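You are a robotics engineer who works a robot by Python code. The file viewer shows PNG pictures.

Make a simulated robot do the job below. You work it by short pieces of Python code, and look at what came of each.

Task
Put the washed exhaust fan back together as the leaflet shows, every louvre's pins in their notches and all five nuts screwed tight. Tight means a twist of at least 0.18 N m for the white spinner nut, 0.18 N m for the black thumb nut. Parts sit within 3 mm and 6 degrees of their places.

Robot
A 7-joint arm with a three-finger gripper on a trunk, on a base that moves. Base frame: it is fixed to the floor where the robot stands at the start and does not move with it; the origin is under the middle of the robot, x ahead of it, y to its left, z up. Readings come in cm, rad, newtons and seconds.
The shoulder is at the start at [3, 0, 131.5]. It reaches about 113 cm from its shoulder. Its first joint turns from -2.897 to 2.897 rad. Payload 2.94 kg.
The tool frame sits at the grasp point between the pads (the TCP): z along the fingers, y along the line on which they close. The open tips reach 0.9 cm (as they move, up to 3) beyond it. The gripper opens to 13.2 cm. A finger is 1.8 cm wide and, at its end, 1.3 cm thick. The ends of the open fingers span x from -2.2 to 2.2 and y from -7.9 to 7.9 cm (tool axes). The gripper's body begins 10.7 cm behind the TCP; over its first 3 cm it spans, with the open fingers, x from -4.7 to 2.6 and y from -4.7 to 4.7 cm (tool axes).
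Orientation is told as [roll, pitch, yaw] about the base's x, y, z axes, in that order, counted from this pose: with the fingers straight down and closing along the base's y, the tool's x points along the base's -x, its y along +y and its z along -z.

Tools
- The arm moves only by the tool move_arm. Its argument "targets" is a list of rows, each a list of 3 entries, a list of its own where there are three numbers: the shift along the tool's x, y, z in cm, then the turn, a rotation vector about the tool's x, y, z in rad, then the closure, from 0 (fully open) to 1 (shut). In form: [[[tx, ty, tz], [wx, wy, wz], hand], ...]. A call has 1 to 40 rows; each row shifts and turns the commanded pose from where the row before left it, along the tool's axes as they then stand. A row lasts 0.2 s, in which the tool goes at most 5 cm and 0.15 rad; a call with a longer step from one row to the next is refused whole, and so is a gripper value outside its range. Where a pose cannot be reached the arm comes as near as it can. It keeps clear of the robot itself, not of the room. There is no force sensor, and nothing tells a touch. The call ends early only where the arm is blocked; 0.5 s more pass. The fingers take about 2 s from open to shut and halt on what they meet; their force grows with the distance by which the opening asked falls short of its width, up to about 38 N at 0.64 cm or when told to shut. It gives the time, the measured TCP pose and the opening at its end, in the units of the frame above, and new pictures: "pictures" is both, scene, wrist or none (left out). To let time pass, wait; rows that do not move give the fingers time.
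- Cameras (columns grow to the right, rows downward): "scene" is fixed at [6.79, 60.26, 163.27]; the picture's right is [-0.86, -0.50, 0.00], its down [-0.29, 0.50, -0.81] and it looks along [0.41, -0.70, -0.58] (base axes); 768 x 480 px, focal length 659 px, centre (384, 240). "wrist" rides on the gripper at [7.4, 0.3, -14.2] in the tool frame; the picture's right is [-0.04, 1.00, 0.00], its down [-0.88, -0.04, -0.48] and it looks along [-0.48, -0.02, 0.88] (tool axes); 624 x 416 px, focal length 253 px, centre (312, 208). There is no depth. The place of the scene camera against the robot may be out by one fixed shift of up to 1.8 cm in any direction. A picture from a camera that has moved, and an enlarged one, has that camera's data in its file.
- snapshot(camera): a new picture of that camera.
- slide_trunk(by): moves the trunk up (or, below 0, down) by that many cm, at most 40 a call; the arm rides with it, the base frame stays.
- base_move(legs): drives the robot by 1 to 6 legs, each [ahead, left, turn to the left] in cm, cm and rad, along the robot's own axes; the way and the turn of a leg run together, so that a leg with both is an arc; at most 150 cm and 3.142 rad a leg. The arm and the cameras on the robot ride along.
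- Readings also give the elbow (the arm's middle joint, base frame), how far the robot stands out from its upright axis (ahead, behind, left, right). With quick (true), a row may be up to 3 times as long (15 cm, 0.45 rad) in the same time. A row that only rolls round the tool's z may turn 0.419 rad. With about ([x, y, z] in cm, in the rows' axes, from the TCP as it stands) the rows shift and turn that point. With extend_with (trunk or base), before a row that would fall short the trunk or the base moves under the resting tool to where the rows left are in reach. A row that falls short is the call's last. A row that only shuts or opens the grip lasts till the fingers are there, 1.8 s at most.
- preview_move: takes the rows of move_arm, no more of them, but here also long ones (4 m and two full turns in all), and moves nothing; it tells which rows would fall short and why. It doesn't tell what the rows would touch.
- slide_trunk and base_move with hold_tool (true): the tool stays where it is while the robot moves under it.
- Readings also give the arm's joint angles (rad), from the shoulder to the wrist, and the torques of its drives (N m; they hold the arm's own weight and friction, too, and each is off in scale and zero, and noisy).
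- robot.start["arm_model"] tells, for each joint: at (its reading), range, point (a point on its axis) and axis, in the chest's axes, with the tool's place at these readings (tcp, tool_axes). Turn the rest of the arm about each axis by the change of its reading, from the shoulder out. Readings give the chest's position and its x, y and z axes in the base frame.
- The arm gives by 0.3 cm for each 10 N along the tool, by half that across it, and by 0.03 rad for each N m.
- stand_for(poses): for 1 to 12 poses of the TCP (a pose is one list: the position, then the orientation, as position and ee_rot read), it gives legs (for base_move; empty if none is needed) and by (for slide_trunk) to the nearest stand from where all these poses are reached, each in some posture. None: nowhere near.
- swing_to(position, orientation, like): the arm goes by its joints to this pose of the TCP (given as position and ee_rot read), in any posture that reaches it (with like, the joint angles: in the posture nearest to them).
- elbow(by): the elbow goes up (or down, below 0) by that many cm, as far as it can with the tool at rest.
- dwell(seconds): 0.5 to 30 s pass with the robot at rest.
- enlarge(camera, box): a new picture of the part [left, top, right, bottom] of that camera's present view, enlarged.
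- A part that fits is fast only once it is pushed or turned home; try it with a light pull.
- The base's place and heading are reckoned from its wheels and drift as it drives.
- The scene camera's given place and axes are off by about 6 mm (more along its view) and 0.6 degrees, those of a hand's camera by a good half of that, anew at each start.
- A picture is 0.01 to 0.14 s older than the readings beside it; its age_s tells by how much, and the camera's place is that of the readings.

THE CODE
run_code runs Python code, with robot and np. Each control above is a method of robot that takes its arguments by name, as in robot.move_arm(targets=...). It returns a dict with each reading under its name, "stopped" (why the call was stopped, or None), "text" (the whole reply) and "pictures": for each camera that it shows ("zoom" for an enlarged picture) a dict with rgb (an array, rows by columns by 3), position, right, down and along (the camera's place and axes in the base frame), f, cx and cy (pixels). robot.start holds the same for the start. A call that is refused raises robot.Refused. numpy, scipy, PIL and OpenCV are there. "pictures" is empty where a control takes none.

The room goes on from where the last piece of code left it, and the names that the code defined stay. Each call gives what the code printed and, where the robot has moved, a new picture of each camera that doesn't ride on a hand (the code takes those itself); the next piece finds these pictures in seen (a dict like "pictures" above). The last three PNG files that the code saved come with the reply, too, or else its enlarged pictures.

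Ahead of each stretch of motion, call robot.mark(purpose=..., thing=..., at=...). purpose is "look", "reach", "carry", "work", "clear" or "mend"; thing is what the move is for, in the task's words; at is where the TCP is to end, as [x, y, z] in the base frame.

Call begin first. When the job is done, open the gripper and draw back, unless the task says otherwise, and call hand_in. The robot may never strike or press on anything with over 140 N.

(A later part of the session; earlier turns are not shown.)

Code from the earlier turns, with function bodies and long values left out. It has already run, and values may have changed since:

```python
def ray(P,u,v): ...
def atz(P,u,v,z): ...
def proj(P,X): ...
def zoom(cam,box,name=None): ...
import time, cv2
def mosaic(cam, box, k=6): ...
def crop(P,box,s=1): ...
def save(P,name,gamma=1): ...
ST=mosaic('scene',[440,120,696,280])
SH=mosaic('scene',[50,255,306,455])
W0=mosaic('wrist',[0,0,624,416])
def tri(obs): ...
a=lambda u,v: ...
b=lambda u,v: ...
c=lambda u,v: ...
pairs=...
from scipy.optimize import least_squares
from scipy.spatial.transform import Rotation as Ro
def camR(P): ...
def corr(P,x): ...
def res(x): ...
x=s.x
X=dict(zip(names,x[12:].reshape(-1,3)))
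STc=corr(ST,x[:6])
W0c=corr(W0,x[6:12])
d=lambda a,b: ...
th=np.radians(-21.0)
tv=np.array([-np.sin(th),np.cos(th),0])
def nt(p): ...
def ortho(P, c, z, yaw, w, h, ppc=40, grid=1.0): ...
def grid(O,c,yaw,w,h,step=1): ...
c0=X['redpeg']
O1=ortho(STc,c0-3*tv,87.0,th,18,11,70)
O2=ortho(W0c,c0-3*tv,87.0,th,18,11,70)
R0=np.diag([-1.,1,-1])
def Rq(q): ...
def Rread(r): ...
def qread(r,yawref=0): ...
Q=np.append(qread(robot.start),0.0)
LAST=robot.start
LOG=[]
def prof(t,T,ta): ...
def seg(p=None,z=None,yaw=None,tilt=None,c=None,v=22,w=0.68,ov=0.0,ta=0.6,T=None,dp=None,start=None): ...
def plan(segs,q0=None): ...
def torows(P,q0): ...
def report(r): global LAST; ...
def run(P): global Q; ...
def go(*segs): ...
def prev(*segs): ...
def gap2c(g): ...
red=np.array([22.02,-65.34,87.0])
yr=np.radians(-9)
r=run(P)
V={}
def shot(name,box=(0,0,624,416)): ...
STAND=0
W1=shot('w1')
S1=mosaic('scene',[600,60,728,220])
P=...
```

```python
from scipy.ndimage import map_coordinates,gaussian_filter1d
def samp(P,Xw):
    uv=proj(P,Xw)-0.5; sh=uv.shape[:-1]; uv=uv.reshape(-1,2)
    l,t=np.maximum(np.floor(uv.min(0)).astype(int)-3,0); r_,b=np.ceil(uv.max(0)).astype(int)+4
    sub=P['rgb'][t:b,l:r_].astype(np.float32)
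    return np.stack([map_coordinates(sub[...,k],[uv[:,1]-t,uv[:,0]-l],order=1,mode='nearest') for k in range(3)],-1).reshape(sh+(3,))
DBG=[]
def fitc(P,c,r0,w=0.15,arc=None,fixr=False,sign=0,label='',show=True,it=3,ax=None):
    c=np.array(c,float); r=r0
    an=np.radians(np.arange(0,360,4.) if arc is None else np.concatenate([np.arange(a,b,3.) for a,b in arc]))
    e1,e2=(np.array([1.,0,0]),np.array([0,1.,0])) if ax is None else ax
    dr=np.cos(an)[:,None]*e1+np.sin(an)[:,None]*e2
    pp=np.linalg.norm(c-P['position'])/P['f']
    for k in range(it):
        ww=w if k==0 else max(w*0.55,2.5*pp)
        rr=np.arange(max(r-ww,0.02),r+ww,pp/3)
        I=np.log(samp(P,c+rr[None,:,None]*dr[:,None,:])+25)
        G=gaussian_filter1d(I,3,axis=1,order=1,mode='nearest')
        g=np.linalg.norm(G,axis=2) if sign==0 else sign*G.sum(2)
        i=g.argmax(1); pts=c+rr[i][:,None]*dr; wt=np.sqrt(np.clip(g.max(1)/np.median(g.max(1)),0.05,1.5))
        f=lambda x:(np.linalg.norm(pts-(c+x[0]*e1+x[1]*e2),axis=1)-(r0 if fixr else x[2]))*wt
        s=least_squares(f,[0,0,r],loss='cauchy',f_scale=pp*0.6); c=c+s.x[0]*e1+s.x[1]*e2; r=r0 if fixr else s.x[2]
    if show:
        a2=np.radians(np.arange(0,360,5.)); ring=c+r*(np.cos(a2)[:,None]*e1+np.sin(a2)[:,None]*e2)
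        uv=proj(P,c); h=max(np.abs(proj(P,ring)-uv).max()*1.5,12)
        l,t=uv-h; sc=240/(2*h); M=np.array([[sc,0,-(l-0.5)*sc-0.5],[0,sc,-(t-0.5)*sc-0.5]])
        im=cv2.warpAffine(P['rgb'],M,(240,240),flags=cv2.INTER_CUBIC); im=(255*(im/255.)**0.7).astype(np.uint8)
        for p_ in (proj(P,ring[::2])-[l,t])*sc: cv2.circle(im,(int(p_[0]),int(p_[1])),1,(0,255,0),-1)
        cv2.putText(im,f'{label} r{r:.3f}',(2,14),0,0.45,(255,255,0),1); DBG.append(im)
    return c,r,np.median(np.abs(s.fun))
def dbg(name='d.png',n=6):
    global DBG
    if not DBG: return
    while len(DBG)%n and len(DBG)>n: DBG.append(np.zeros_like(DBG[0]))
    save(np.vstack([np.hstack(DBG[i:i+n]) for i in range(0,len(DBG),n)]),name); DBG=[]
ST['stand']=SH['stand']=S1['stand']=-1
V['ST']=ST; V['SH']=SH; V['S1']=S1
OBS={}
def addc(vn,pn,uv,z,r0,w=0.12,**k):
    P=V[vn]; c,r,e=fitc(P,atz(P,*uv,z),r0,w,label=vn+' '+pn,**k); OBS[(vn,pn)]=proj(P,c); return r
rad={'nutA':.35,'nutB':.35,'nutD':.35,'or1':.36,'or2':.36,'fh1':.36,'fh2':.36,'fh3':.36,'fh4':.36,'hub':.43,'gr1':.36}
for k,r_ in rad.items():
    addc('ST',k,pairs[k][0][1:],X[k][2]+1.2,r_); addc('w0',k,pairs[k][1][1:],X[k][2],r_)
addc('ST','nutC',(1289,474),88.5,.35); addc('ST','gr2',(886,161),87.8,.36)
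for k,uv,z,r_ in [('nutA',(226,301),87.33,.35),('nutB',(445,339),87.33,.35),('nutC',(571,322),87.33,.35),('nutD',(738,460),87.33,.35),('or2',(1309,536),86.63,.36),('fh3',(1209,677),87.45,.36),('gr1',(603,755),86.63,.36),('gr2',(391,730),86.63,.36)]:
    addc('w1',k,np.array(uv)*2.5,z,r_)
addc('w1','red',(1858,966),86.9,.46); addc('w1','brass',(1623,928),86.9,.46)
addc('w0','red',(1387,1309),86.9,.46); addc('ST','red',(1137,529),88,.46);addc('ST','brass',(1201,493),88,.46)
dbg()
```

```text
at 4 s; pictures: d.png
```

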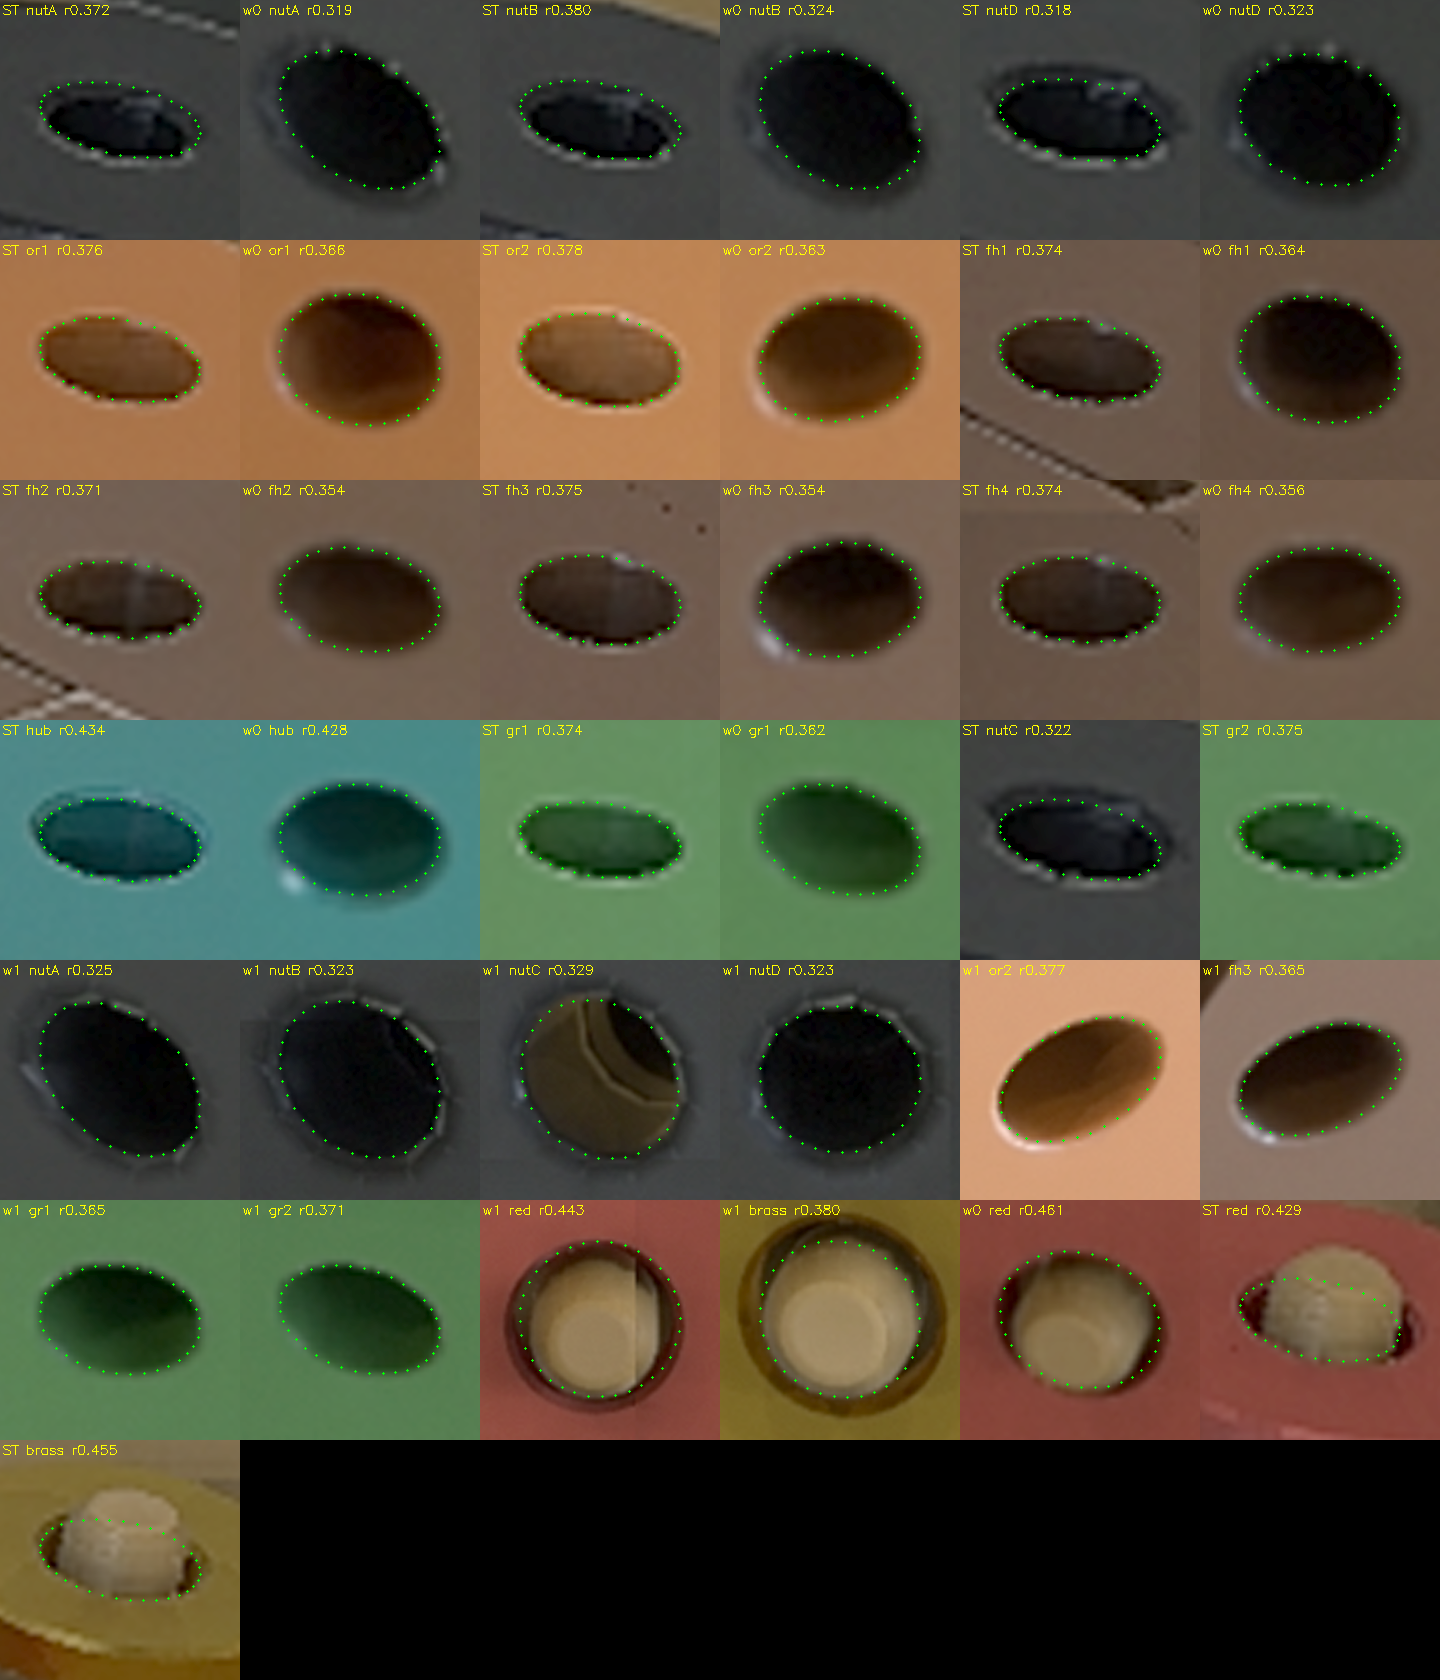

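```python
for k in [('ST','red'),('ST','brass'),('w1','red'),('w1','brass'),('w0','red')]: OBS.pop(k)
addc('w1','red',(1858,963),86.9,1.3); addc('w1','brass',(1623,924),86.9,1.1)
OBS[('ST','red')]=np.array([1136,530.5]); OBS[('ST','brass')]=np.array([1201,494.5])
SIG={('ST','red'):2,('ST','brass'):2}
for k in ('shaft','stud3','hcorner'):
    OBS[('SH',k)]=np.array(pairs[k][0][1:],float); OBS[('w0',k)]=np.array(pairs[k][1][1:],float); SIG[('SH',k)]=1.5; SIG[('w0',k)]=2.5
X['red']=np.array([22.0,-65.3,86.9]); X['brass']=X['red']-3.8*tv; X['nutC']=atz(STc,1289,474,87.33); X['gr2']=atz(STc,886,161,86.63)
EQZ=[['nutA','nutB','nutC','nutD'],['or1','or2','gr1','gr2'],['fh1','fh2','fh3','fh4'],['red','brass']]
DIST=[]; VERT=[]
CAL=dict(scene=x[:6].copy(),wrist=x[6:12].copy(),view={},stand={0:np.zeros(3)})
def standT(s3):
    return Ro.from_rotvec([0,0,s3[2]]).as_matrix(),np.array([s3[0],s3[1],0])
def cam(vn,C=None,world=True,noise=True):
    C=C or CAL; P=V[vn]
    if P['stand']==-1: return corr(P,C['scene'])
    Pn=corr(P,C['wrist'])
    if noise and vn in C['view']:
        e=C['view'][vn]; R=Ro.from_rotvec(e[3:]).as_matrix(); Pn['position']=Pn['position']+e[:3]
        for a in('right','down','along'): Pn[a]=R@Pn[a]
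    if world and P['stand']!=0:
        R,t=standT(C['stand'].get(P['stand'],np.zeros(3))); Pn['position']=R@Pn['position']+t
        for a in('right','down','along'): Pn[a]=R@Pn[a]
    return Pn
from scipy.sparse import lil_matrix
def BA(sp=0.05,sr=0.0015,verbose=True):
    pn=sorted({p for _,p in OBS}); vs=sorted({v for v,_ in OBS}); wv=[v for v in vs if V[v]['stand']>=0]; st=sorted({V[v]['stand'] for v in wv}-{0})
    byv={v:[p for p in pn if (v,p) in OBS] for v in vs}
    def unpack(x):
        C=dict(scene=x[:6],wrist=x[6:12],view={v:x[12+6*i:18+6*i] for i,v in enumerate(wv)},stand={0:np.zeros(3)}); o=12+6*len(wv)
        for i,s_ in enumerate(st): C['stand'][s_]=x[o+3*i:o+3*i+3]
        o+=3*len(st); return C,dict(zip(pn,x[o:].reshape(-1,3)))
    def res(x):
        C,Xp=unpack(x); r=[C['scene']/[1,1,1.2,.007,.007,.007],C['wrist']/[.2,.2,.3,.005,.005,.005]]
        for v in wv: r.append(C['view'][v]/([sp]*3+[sr]*3))
        for s_ in st: r.append(C['stand'][s_]/[3,3,.03])
        for v in vs:
            ps=byv[v]; r.append(((proj(cam(v,C),np.array([Xp[p] for p in ps]))-np.array([OBS[(v,p)] for p in ps]))/np.array([SIG.get((v,p),0.7) for p in ps])[:,None]).ravel())
        for g in EQZ:
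            z=np.array([Xp[k][2] for k in g if k in Xp])
            if len(z)>1: r.append((z-z.mean())/0.01)
        for a,b,dd,sg in DIST:
            if a in Xp and b in Xp: r.append([(np.linalg.norm(Xp[a]-Xp[b])-dd)/sg])
        for a,b in VERT:
            if a in Xp and b in Xp: r.append((Xp[a]-Xp[b])[:2]/0.005)
        r.append((np.array([Xp[p]-X[p] for p in pn])/20).ravel())
        return np.concatenate(r)
    x0=np.concatenate([CAL['scene'],CAL['wrist']]+[CAL['view'].get(v,np.zeros(6)) for v in wv]+[CAL['stand'].get(s_,np.zeros(3)) for s_ in st]+[X[p] for p in pn])
    s=least_squares(res,x0,x_scale='jac',loss='soft_l1',f_scale=2,max_nfev=40); C,Xp=unpack(s.x)
    CAL['scene'],CAL['wrist']=C['scene'],C['wrist']; CAL['view'].update(C['view']); CAL['stand'].update(C['stand']); X.update(Xp)
    sd=np.sqrt(np.diag(np.linalg.pinv(s.jac.T@s.jac))); Cs,Xs=unpack(sd)
    print('cost',round(s.cost,1),'n',len(OBS),'scene',C['scene'].round(4),'\nwrist',C['wrist'].round(4),'sd',Cs['wrist'].round(4),C['stand'])
    if verbose:
        for v in wv: print(v,C['view'][v].round(4))
        for p in pn: print(p,Xp[p].round(3),Xs[p].round(2))
    for (v,p),uv in OBS.items():
        e=proj(cam(v),X[p])-uv
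        if np.linalg.norm(e)>2.5*SIG.get((v,p),0.7): print('  res',v,p,e.round(1))
np.set_printoptions(suppress=True,linewidth=160)
BA(); dbg()
print(d('fh1','fh2'),d('or1','or2'),d('fh3','fh4'),d('gr1','gr2'),d('fh1','fh3'),d('fh2','fh4'))
TC_p=np.array([7.44,0.34,-14.19]); TC_R=Ro.from_rotvec([-0.3796,-0.4001,1.578]).as_matrix()
def toolcam(P):
    Pn=dict(P); Pn['position']=TC_p; Pn['right'],Pn['down'],Pn['along']=TC_R.T; return corr(Pn,CAL['wrist'])
def atax(P,u,v,ax,val):
    o,d_=ray(P,u,v); return o+d_*(val-o[ax])/d_[ax]
save(crop(W1,[1580,880,2180,1330],2.4),'a.png',0.7)
```

```text
cost 5.6 n 42 scene [-0.1993  1.4906  0.765   0.0013 -0.0069 -0.0005] 
wrist [ 0.0012  0.006  -0.1264  0.0023  0.0004  0.0066] sd [0.1909 0.1924 0.2962 0.0025 0.002  0.0031] {0: array([0., 0., 0.])}
w0 [-0.0069 -0.0083  0.0047  0.0004  0.0005 -0.0003]
w1 [ 0.0069  0.0075 -0.0015 -0.0001 -0.0003 -0.0001]
brass [ 20.497 -68.99   87.022] [0.24 0.21 0.31]
fh1 [ 29.826 -63.047  87.518] [0.25 0.22 0.31]
fh2 [ 49.299 -70.766  87.519] [0.3  0.26 0.31]
fh3 [ 41.795 -45.014  87.519] [0.29 0.25 0.31]
fh4 [ 52.925 -49.429  87.519] [0.32 0.27 0.31]
gr1 [ 41.969 -77.974  86.72 ] [0.29 0.25 0.31]
gr2 [ 37.562 -89.115  86.72 ] [0.28 0.27 0.31]
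hcorner [59.354  4.057 86.082] [0.43 0.36 0.33]
hub [ 43.453 -57.077  87.892] [0.29 0.25 0.31]
nutA [ 14.678 -83.667  87.4  ] [0.24 0.21 0.31]
nutB [ 17.62  -76.232  87.4  ] [0.24 0.2  0.31]
nutC [ 18.046 -71.329  87.397] [0.23 0.2  0.31]
nutD [ 24.921 -66.301  87.397] [0.24 0.21 0.31]
or1 [ 26.709 -60.583  86.719] [0.25 0.22 0.31]
or2 [ 34.417 -41.065  86.721] [0.28 0.24 0.31]
red [ 21.851 -65.436  87.022] [0.24 0.21 0.31]
shaft [73.224 13.495 91.947] [0.49 0.4  0.33]
stud3 [65.447  4.2   95.58 ] [0.44 0.36 0.32]
20.95 20.99 11.97 11.98 21.64 21.64
at 4 s; pictures: d.png, a.png
```

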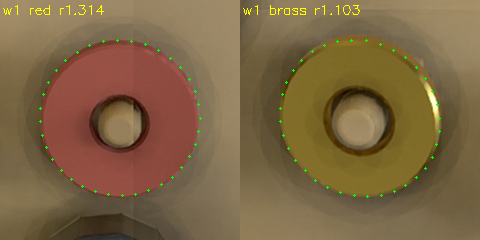

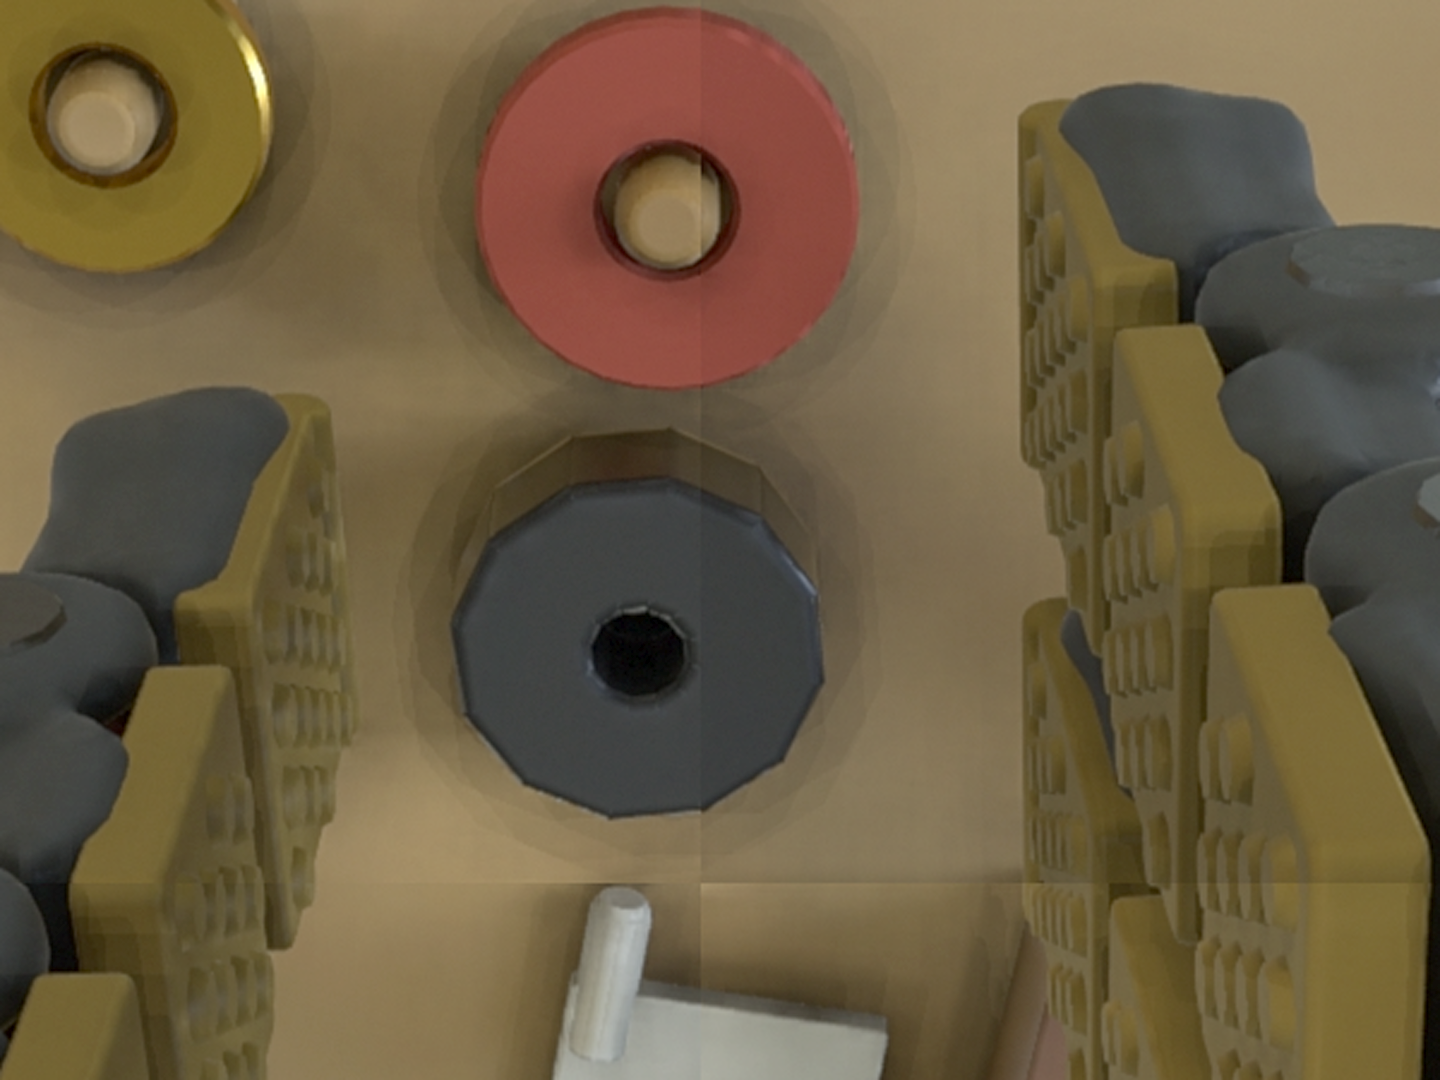

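```python
Tc=toolcam(W1)
cv_=lambda u,v:(1580+u/2.4,880+v/2.4)
tips={'R_near_out':((1021,106),2.2),'R_near_in':((1023,462),0.4),'R_far_in':((1025,605),-0.4),'L_near':((328,398),0.9),'L_far':((354,743),-0.9)}
for k,(uv,xx) in tips.items():
    print(k,'by x',atax(Tc,*cv_(*uv),0,xx).round(2),'by z=3',atax(Tc,*cv_(*uv),2,3.0).round(2),'z=2.5',atax(Tc,*cv_(*uv),2,2.5).round(2))
print('back',atax(Tc,*cv_(60,440),2,2.7).round(2),atax(Tc,*cv_(1300,120),2,2.7).round(2))
# overlay of tool-frame tip boxes in the scene view
def tool_of(Pc):  # tool pose from a (corrected) camera
    Tc=toolcam(Pc); R=camR(Pc)@camR(Tc).T; return Pc['position']-R@Tc['position'],R
pt,Rt=tool_of(cam('w1')); print(pt,LAST['position'],Q)
C=crop(cam('S1'),[90,600,350,820],5); im=(255*(C['rgb']/255.)**0.7).astype(np.uint8)
for zz,col in((3.0,(0,255,0)),(2.5,(255,255,0))):
  for xa,xb in((0.4,2.2),(-2.2,-0.4)):
    pts=np.array([[xa,1.7,zz],[xb,1.7,zz],[xb,3.0,zz],[xa,3.0,zz]])@Rt.T+pt
    cv2.polylines(im,[proj(C,pts).astype(np.int32)],True,col,1)
save(im,'a.png')
```

```text
R_near_out by x [2.2  1.72 3.7 ] by z=3 [2.4  1.66 3.  ] z=2.5 [2.55 1.63 2.5 ]
R_near_in by x [0.4  1.69 3.41] by z=3 [0.56 1.66 3.  ] z=2.5 [0.76 1.62 2.5 ]
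R_far_in by x [-0.4   1.69  3.39] by z=3 [-0.23  1.66  3.  ] z=2.5 [-0.    1.62  2.5 ]
L_near by x [ 0.9  -1.89  3.49] by z=3 [ 1.08 -1.83  3.  ] z=2.5 [ 1.27 -1.76  2.5 ]
L_far by x [-0.9  -1.89  3.12] by z=3 [-0.84 -1.88  3.  ] z=2.5 [-0.6  -1.81  2.5 ]
back [ 1.04 -3.14  2.7 ] [2.36 2.97 2.7 ]
[ 21.85882109 -65.21435455  96.58831909] [21.86, -65.22, 96.56] [ 22.02       -65.34        96.5          0.           0.          -0.15707963   0.74242424]
at 4 s; pictures: a.png
```

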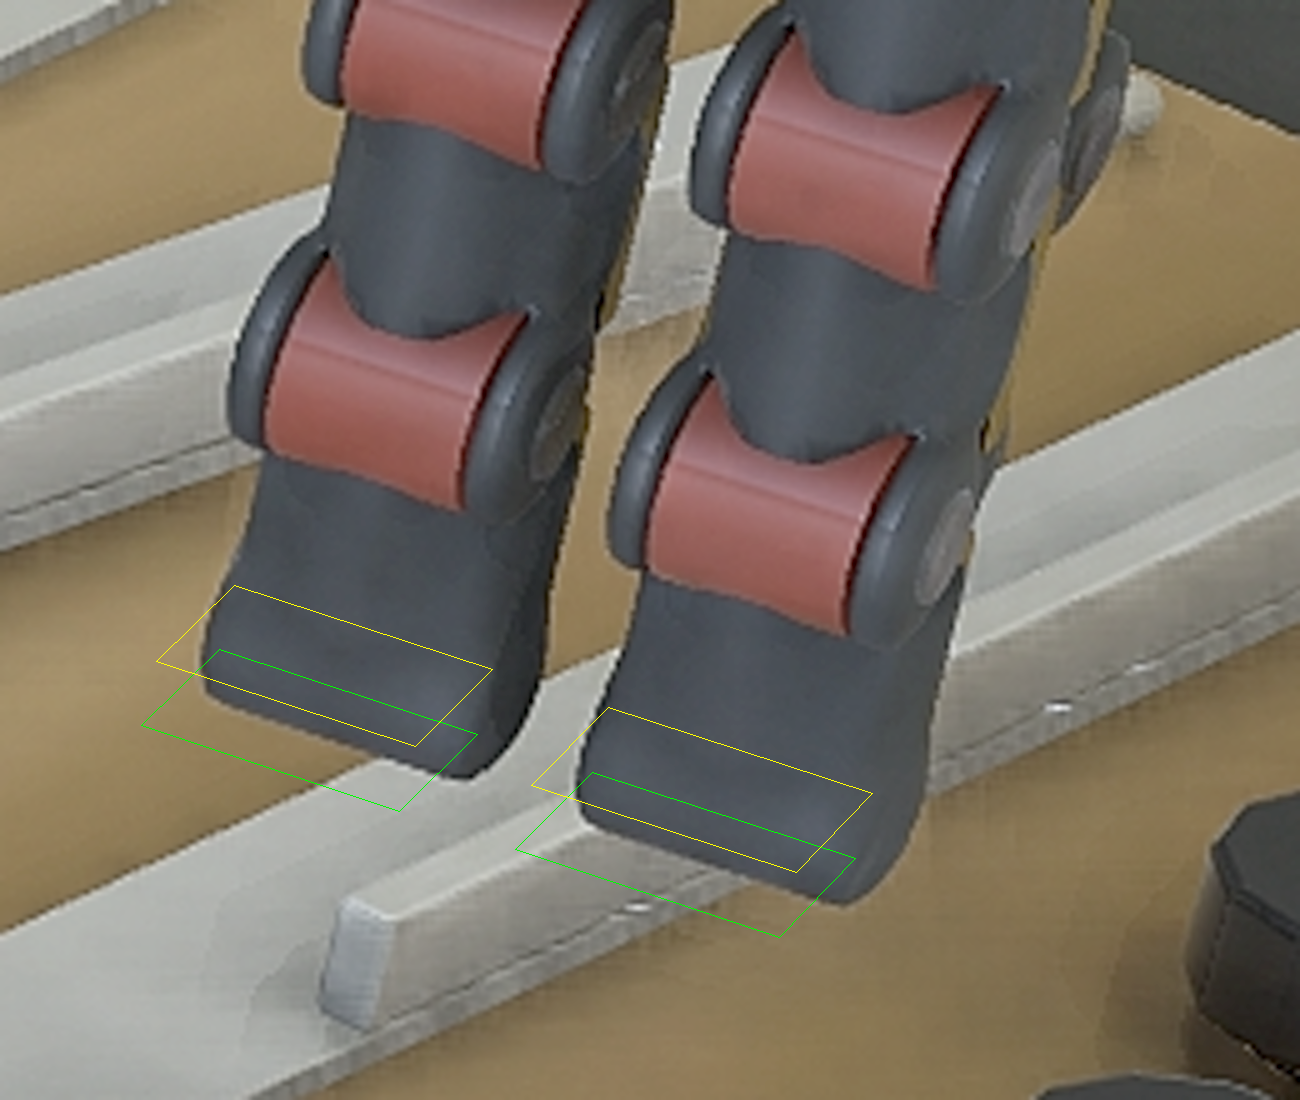

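```python
axx=(np.array([0,1.,0]),np.array([0,0,1.]))
def discs(P,pts,lab):
    Tc=toolcam(P); out={}
    for k,(uv,xx) in pts.items():
        c,r,e=fitc(Tc,atax(Tc,*uv,0,xx),0.46,0.12,ax=axx,label=lab+k); out[k]=proj(Tc,c); print(lab,k,c.round(3),round(r,3))
    return out
o_=lambda u,v:(u+1300,v+700)
D1=discs(W1,{'R1':(o_(857,289),2.45),'R2':(o_(918,389),2.45),'R3':(o_(1005,535),2.45),'L1':(o_(268,436),1.15),'L2':(o_(209,561),1.15),'L3':(o_(126,728),1.15)},'w1')
D0=discs(W0,{'R1':((2400+571/1.5,900+210/1.5),2.45),'R2':((2400+883/1.5,900+410/1.5),2.45),'R3':((3300,1390),2.45),'L1':((990,1257),1.15),'L2':((807,1427),1.15),'L3':((545,1660),1.15)},'w0')
dbg()
save(crop(S1,[170,500,370,780],5),'a.png',0.6)
```

```text
w1 R1 [2.45  3.011 0.348] 0.465
w1 R2 [ 2.45   3.07  -2.255] 0.409
w1 R3 [ 2.45   3.114 -4.974] 0.385
w1 L1 [ 1.15  -3.141  0.365] 0.411
w1 L2 [ 1.15  -3.242 -2.366] 0.481
w1 L3 [ 1.15  -3.346 -5.001] 0.462
w0 R1 [ 2.45   8.045 -1.787] 0.397
w0 R2 [ 2.45   8.123 -4.476] 0.407
w0 R3 [ 2.45   8.129 -7.203] 0.411
w0 L1 [ 1.15  -8.17  -1.873] 0.386
w0 L2 [ 1.15  -8.224 -4.552] 0.383
w0 L3 [ 1.15  -8.307 -7.148] 0.451
at 4 s; pictures: d.png, a.png
```

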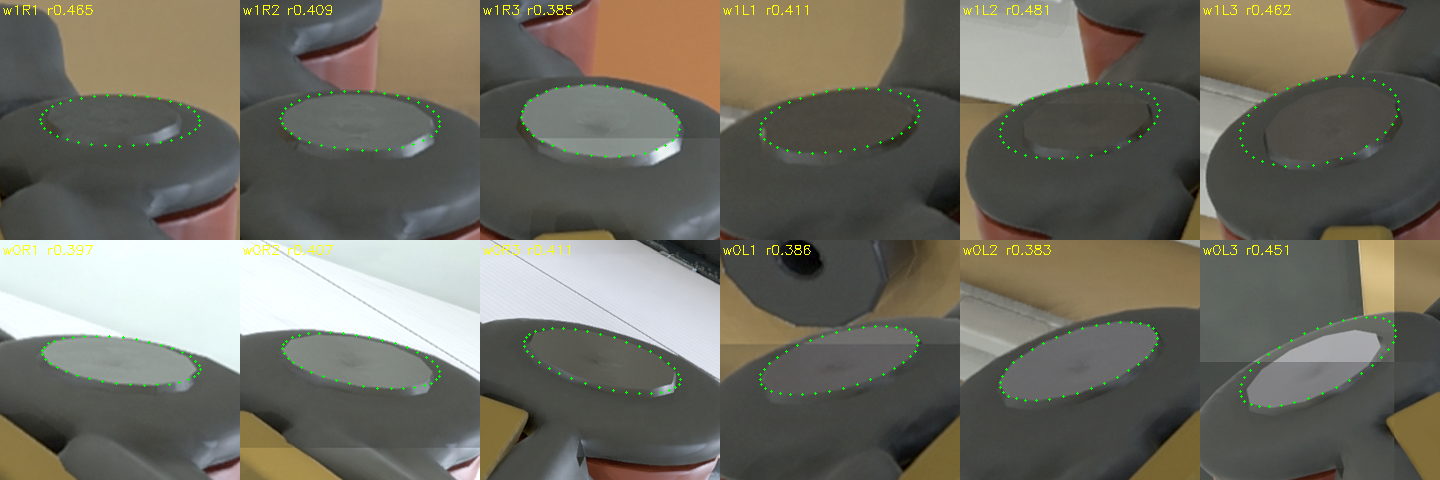

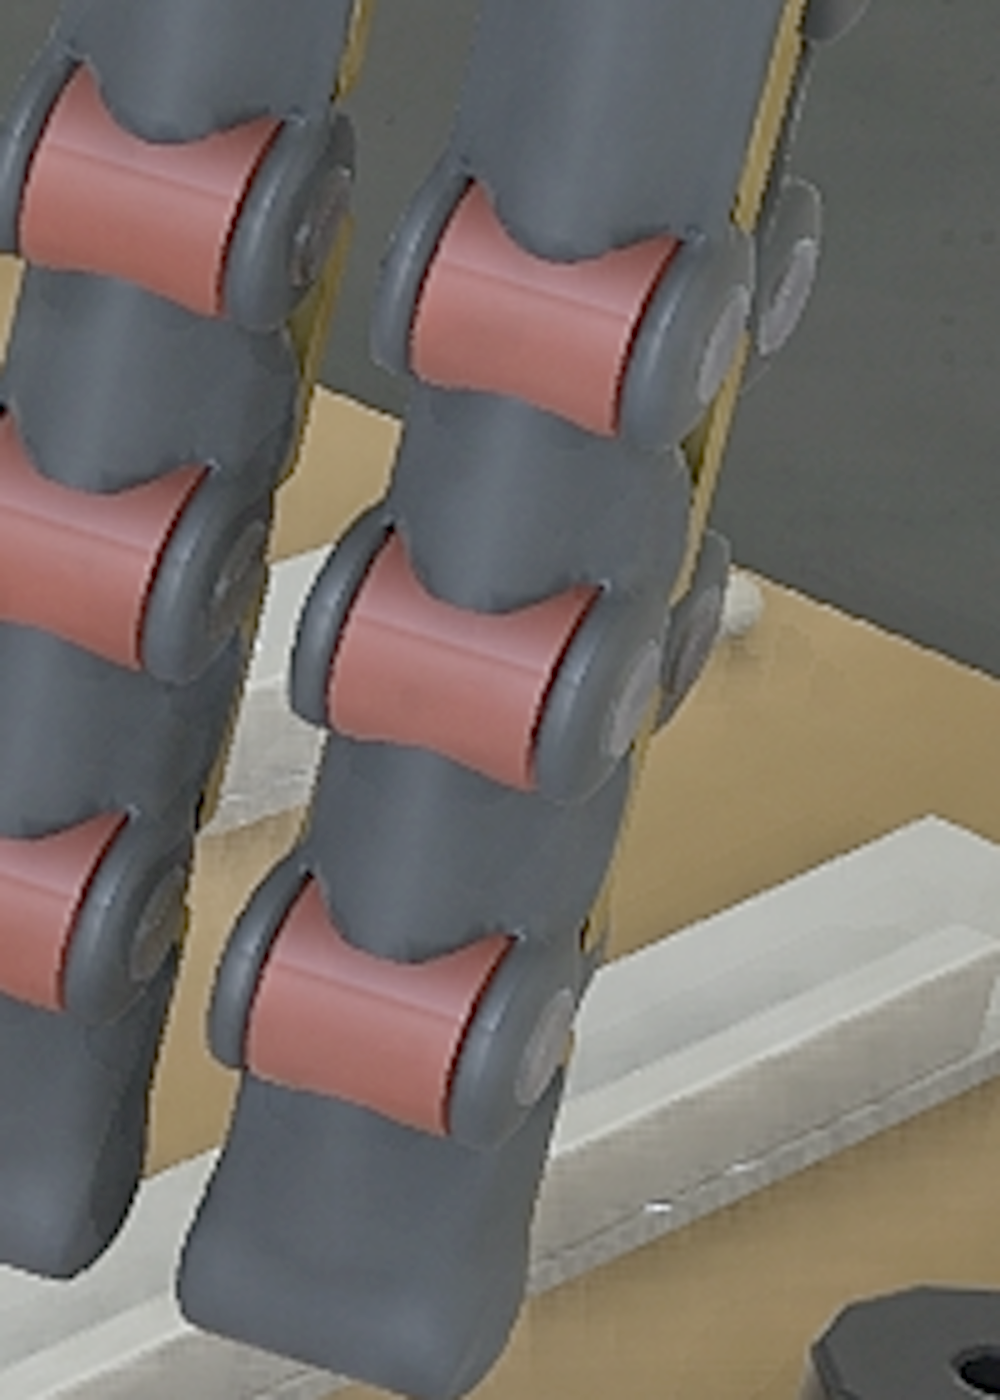

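```python
def discs(P,pts,lab,w=0.05):
    Tc=toolcam(P); out={}
    for k,(uv,xx) in pts.items():
        c,r,e=fitc(Tc,atax(Tc,*uv,0,xx),0.385,w,ax=axx,label=lab+k,fixr=True,it=2); out[k]=proj(Tc,c); print(lab,k,c.round(3),round(r,3))
    return out
D1=discs(W1,{'R1':(o_(855,289),2.45),'R2':(o_(917,389),2.45),'R3':(o_(1005,535),2.45),'L1':(o_(268,436),1.15),'L2':(o_(209,561),1.15),'L3':(o_(126,728),1.15)},'w1')
D0=discs(W0,{k:(v,2.45 if k[0]=='R' else 1.15) for k,v in D0.items()},'w0')
dbg()
DS={k:np.array([170+u/5,500+v/5]) for k,(u,v) in dict(R1=(547,1032),R2=(637,699),R3=(722,342),L2=(788,295),L1=(697,645)).items()}
TP=np.array([1.1, 3.08,3.15,3.2, 0.35,-2.3,-5.0, 8.1,8.17,8.22,-1.83,-4.5,-7.17, 2.97])
def tool_res(C,tp):
    Tc=corr(dict(W1,position=TC_p,right=TC_R[:,0],down=TC_R[:,1],along=TC_R[:,2]),C['wrist']); r=[]
    def pt(k,o): i=int(k[1])-1; return np.array([tp[0]+(1.3 if k[0]=='R' else 0),tp[o+i]*(1 if k[0]=='R' else -1),tp[o+3+i]])
    for D,o in((D1,1),(D0,7)):
        for k,uv in D.items(): r.append((proj(Tc,pt(k,o))-uv)/2.0)
    Pc=cam('w1',C); R=camR(Pc)@camR(Tc).T; p=Pc['position']-R@Tc['position']; Sx=cam('S1',C)
    for k,uv in DS.items(): r.append((proj(Sx,R@pt(k,1)+p)-uv)/1.0)
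    for k,(uv,xx) in tips.items():
        xx=xx-0.02*np.sign(xx-{'R_near_out':1.3,'R_near_in':1.3,'R_far_in':-1.3,'L_near':0,'L_far':0}[k])
        r.append((proj(Tc,[xx,1.74*(1 if k[0]=='R' else -1),tp[13]])-cv_(*uv))/4)
    r.append([(tp[13]-2.97)/0.06,((tp[7:10]-tp[1:4]).mean()-4.905)/0.05,((tp[4:7]-tp[10:13]).mean()-(tp[13]-0.9))/0.08])
    return np.concatenate(r)
def BA(sp=0.05,sr=0.0015,verbose=True):
    global TP
    pn=sorted({p for _,p in OBS}); vs=sorted({v for v,_ in OBS}); wv=[v for v in vs if V[v]['stand']>=0]; st=sorted({V[v]['stand'] for v in wv}-{0})
    byv={v:[p for p in pn if (v,p) in OBS] for v in vs}
    UV={v:np.array([OBS[(v,p)] for p in byv[v]]) for v in vs}; SG={v:np.array([SIG.get((v,p),0.7) for p in byv[v]])[:,None] for v in vs}
    def unpack(x):
        C=dict(scene=x[:6],wrist=x[6:12],view={v:x[12+6*i:18+6*i] for i,v in enumerate(wv)},stand={0:np.zeros(3)}); o=12+6*len(wv)
        for i,s_ in enumerate(st): C['stand'][s_]=x[o+3*i:o+3*i+3]
        o+=3*len(st); C['tp']=x[o:o+14]; o+=14; return C,dict(zip(pn,x[o:].reshape(-1,3)))
    def res(x):
        C,Xp=unpack(x); r=[C['scene']/[1,1,1.2,.007,.007,.007],C['wrist']/[.2,.2,.3,.005,.005,.005],tool_res(C,C['tp'])]
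        for v in wv: r.append(C['view'][v]/([sp]*3+[sr]*3))
        for s_ in st: r.append(C['stand'][s_]/[3,3,.03])
        for v in vs: r.append(((proj(cam(v,C),np.array([Xp[p] for p in byv[v]]))-UV[v])/SG[v]).ravel())
        for g in EQZ:
            z=np.array([Xp[k][2] for k in g if k in Xp])
            if len(z)>1: r.append((z-z.mean())/0.01)
        for a,b,dd,sg in DIST:
            if a in Xp and b in Xp: r.append([(np.linalg.norm(Xp[a]-Xp[b])-dd)/sg])
        for a,b in VERT:
            if a in Xp and b in Xp: r.append((Xp[a]-Xp[b])[:2]/0.005)
        r.append((np.array([Xp[p]-X[p] for p in pn])/20).ravel())
        return np.concatenate(r)
    x0=np.concatenate([CAL['scene'],CAL['wrist']]+[CAL['view'].get(v,np.zeros(6)) for v in wv]+[CAL['stand'].get(s_,np.zeros(3)) for s_ in st]+[TP]+[X[p] for p in pn])
    s=least_squares(res,x0,x_scale='jac',loss='soft_l1',f_scale=2,max_nfev=25); C,Xp=unpack(s.x); TP=C['tp']
    CAL['scene'],CAL['wrist']=C['scene'],C['wrist']; CAL['view'].update(C['view']); CAL['stand'].update(C['stand']); X.update(Xp)
    sd=np.sqrt(np.diag(np.linalg.pinv(s.jac.T@s.jac))); Cs,Xs=unpack(sd)
    print('cost',round(s.cost,1),'n',len(OBS),'scene',C['scene'].round(4),'\nwrist',C['wrist'].round(4),'sd',Cs['wrist'].round(4),C['stand'],'tp',TP.round(2))
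    if verbose:
        for v in wv: print(v,C['view'][v].round(4))
        for p in pn: print(p,Xp[p].round(3),Xs[p].round(2))
    for (v,p),uv in OBS.items():
        e=proj(cam(v),X[p])-uv
        if np.linalg.norm(e)>2.5*SIG.get((v,p),0.7): print('  res',v,p,e.round(1))
BA(); print(tool_res(CAL,TP).round(1))
print(d('fh1','fh2'),d('or1','or2'),d('fh3','fh4'),d('gr1','gr2'),d('fh1','fh3'),d('fh2','fh4'))
pt,Rt=tool_of(cam('w1')); print(pt,Ro.from_matrix(Rt@Rq(Q).T).as_rotvec())
```

```text
w1 R1 [2.45  2.991 0.373] 0.385
w1 R2 [ 2.45   3.049 -2.277] 0.385
w1 R3 [ 2.45   3.113 -4.974] 0.385
w1 L1 [ 1.15  -3.145  0.335] 0.385
w1 L2 [ 1.15  -3.201 -2.359] 0.385
w1 L3 [ 1.15  -3.265 -5.037] 0.385
w0 R1 [ 2.45   8.031 -1.791] 0.385
w0 R2 [ 2.45   8.094 -4.488] 0.385
w0 R3 [ 2.45   8.154 -7.181] 0.385
w0 L1 [ 1.15  -8.167 -1.873] 0.385
w0 L2 [ 1.15  -8.224 -4.552] 0.385
w0 L3 [ 1.15  -8.312 -7.112] 0.385
cost 22.6 n 42 scene [-0.2679  1.6572  0.6531  0.0018 -0.0087 -0.0006] 
wrist [ 0.0911  0.1169  0.1223  0.0011 -0.0002  0.0055] sd [0.0201 0.0493 0.177  0.0017 0.0013 0.0009] {0: array([0., 0., 0.])} tp [ 1.08  2.97  3.03  3.1   0.07 -2.51 -5.11  7.86  7.93  8.01 -2.03 -4.64 -7.18  2.98]
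w0 [-0.0177 -0.0131 -0.0015  0.0006  0.0008 -0.0005]
w1 [ 0.0176  0.0119  0.0048  0.0005 -0.0001 -0.0001]
brass [ 20.765 -68.955  86.849] [0.09 0.06 0.21]
fh1 [ 30.095 -62.998  87.351] [0.11 0.06 0.2 ]
fh2 [ 49.619 -70.727  87.352] [0.16 0.1  0.2 ]
fh3 [ 42.061 -44.943  87.351] [0.14 0.07 0.2 ]
fh4 [ 53.222 -49.358  87.352] [0.18 0.08 0.2 ]
gr1 [ 42.286 -77.946  86.548] [0.14 0.1  0.2 ]
gr2 [ 37.885 -89.111  86.547] [0.14 0.14 0.2 ]
hcorner [59.626  4.191 85.867] [0.23 0.21 0.23]
hub [ 43.738 -57.017  87.727] [0.15 0.07 0.2 ]
nutA [ 14.952 -83.652  87.226] [0.09 0.09 0.2 ]
nutB [ 17.89  -76.206  87.227] [0.09 0.07 0.2 ]
nutC [ 18.312 -71.297  87.224] [0.09 0.06 0.2 ]
nutD [ 25.191 -66.26   87.224] [0.1  0.06 0.2 ]
or1 [ 26.972 -60.534  86.547] [0.1  0.06 0.2 ]
or2 [ 34.67  -41.     86.547] [0.13 0.07 0.2 ]
red [ 22.117 -65.397  86.849] [0.1  0.05 0.21]
shaft [73.529 13.661 91.742] [0.28 0.24 0.23]
stud3 [65.728  4.339 95.388] [0.25 0.21 0.21]
[-0.3 -0.1  0.1  0.3  0.1  0.3  0.4  0.7  0.3 -0.2  0.1 -0.3  0.8  0.5  0.7  0.7 -1.9 -2.2  0.8 -0.5  0.7 -0.7 -2.2  2.1  0.5  2.1 -0.6 -0.1 -0.  -0.   0.5
  0.   0.5 -1.1  0.6  0.8  0.6 -0.4  0.5  0.6  0.   0.5  0.7 -2.2  0.1 -0.1  0.3]
21.0 21.0 12.0 12.0 21.66 21.67
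[ 21.86727155 -65.20107106  96.59254046] [0.00124144 0.00417883 0.00262085]
at 4 s; pictures: d.png
```

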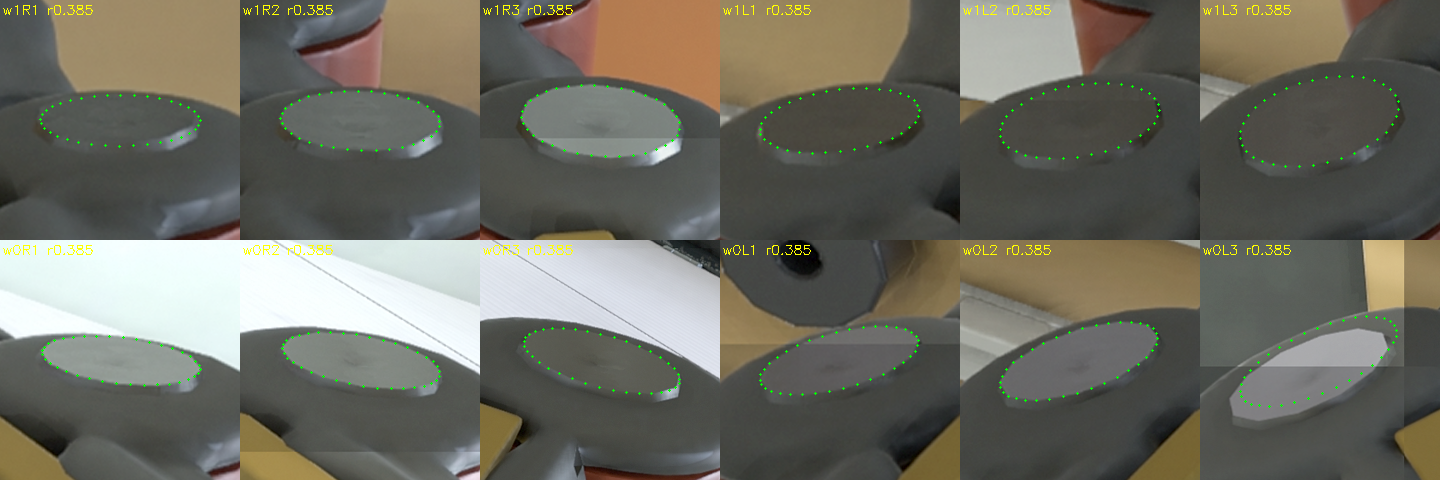

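```python
OFF=np.array([-0.15,0.13,0.08,0.0005,0.0035,0.003])  # actual minus commanded
def aim(p,yaw,tilt=(0,0)):
    return dict(p=np.array(p)-OFF[:3],yaw=yaw-OFF[5],tilt=np.array(tilt)-OFF[3:5])
yr=np.radians(21)
r=go(seg(**aim([X['red'][0],X['red'][1],90.9],yr),c=gap2c(3.05),v=8))
W2=shot('w2'); save(crop(W2,[0,0,3744,2496],0.4),'a.png',0.8)
def actual(vn,**k):
    pt,Rt=tool_of(cam(vn,**k)); M=Rt@R0; e=Ro.from_matrix(M).as_euler('xyz')
    return qread(dict(position=pt,ee_rot=e),V[vn]['Q'][5])
print(actual('w2'),actual('w2')-Q[:6])
save(crop(W2,[1300,700,2500,1900]),'b.png',0.8)
```

```text
t 6.0 pos [ 22.19 -65.4   91.01] err [-0.08  0.13  0.19] [-0.0038  0.0008 -0.0015] gap 3.12 stop None
   J [1.288, 0.824, 0.483, 1.182, 0.003, 0.644, -1.653] tau [0.72, -36.34, -22.4, -9.78, -0.07, 0.15, -0.03] chest [0.29, -0.65, 131.34]
[ 22.25838582 -65.37223012  90.91686914   0.00003024  -0.00236883   0.36347877] [-0.00870614  0.15452141  0.09686914  0.00053024  0.00113117 -0.00004037]
at 6 s; pictures: scene, a.png, b.png
```

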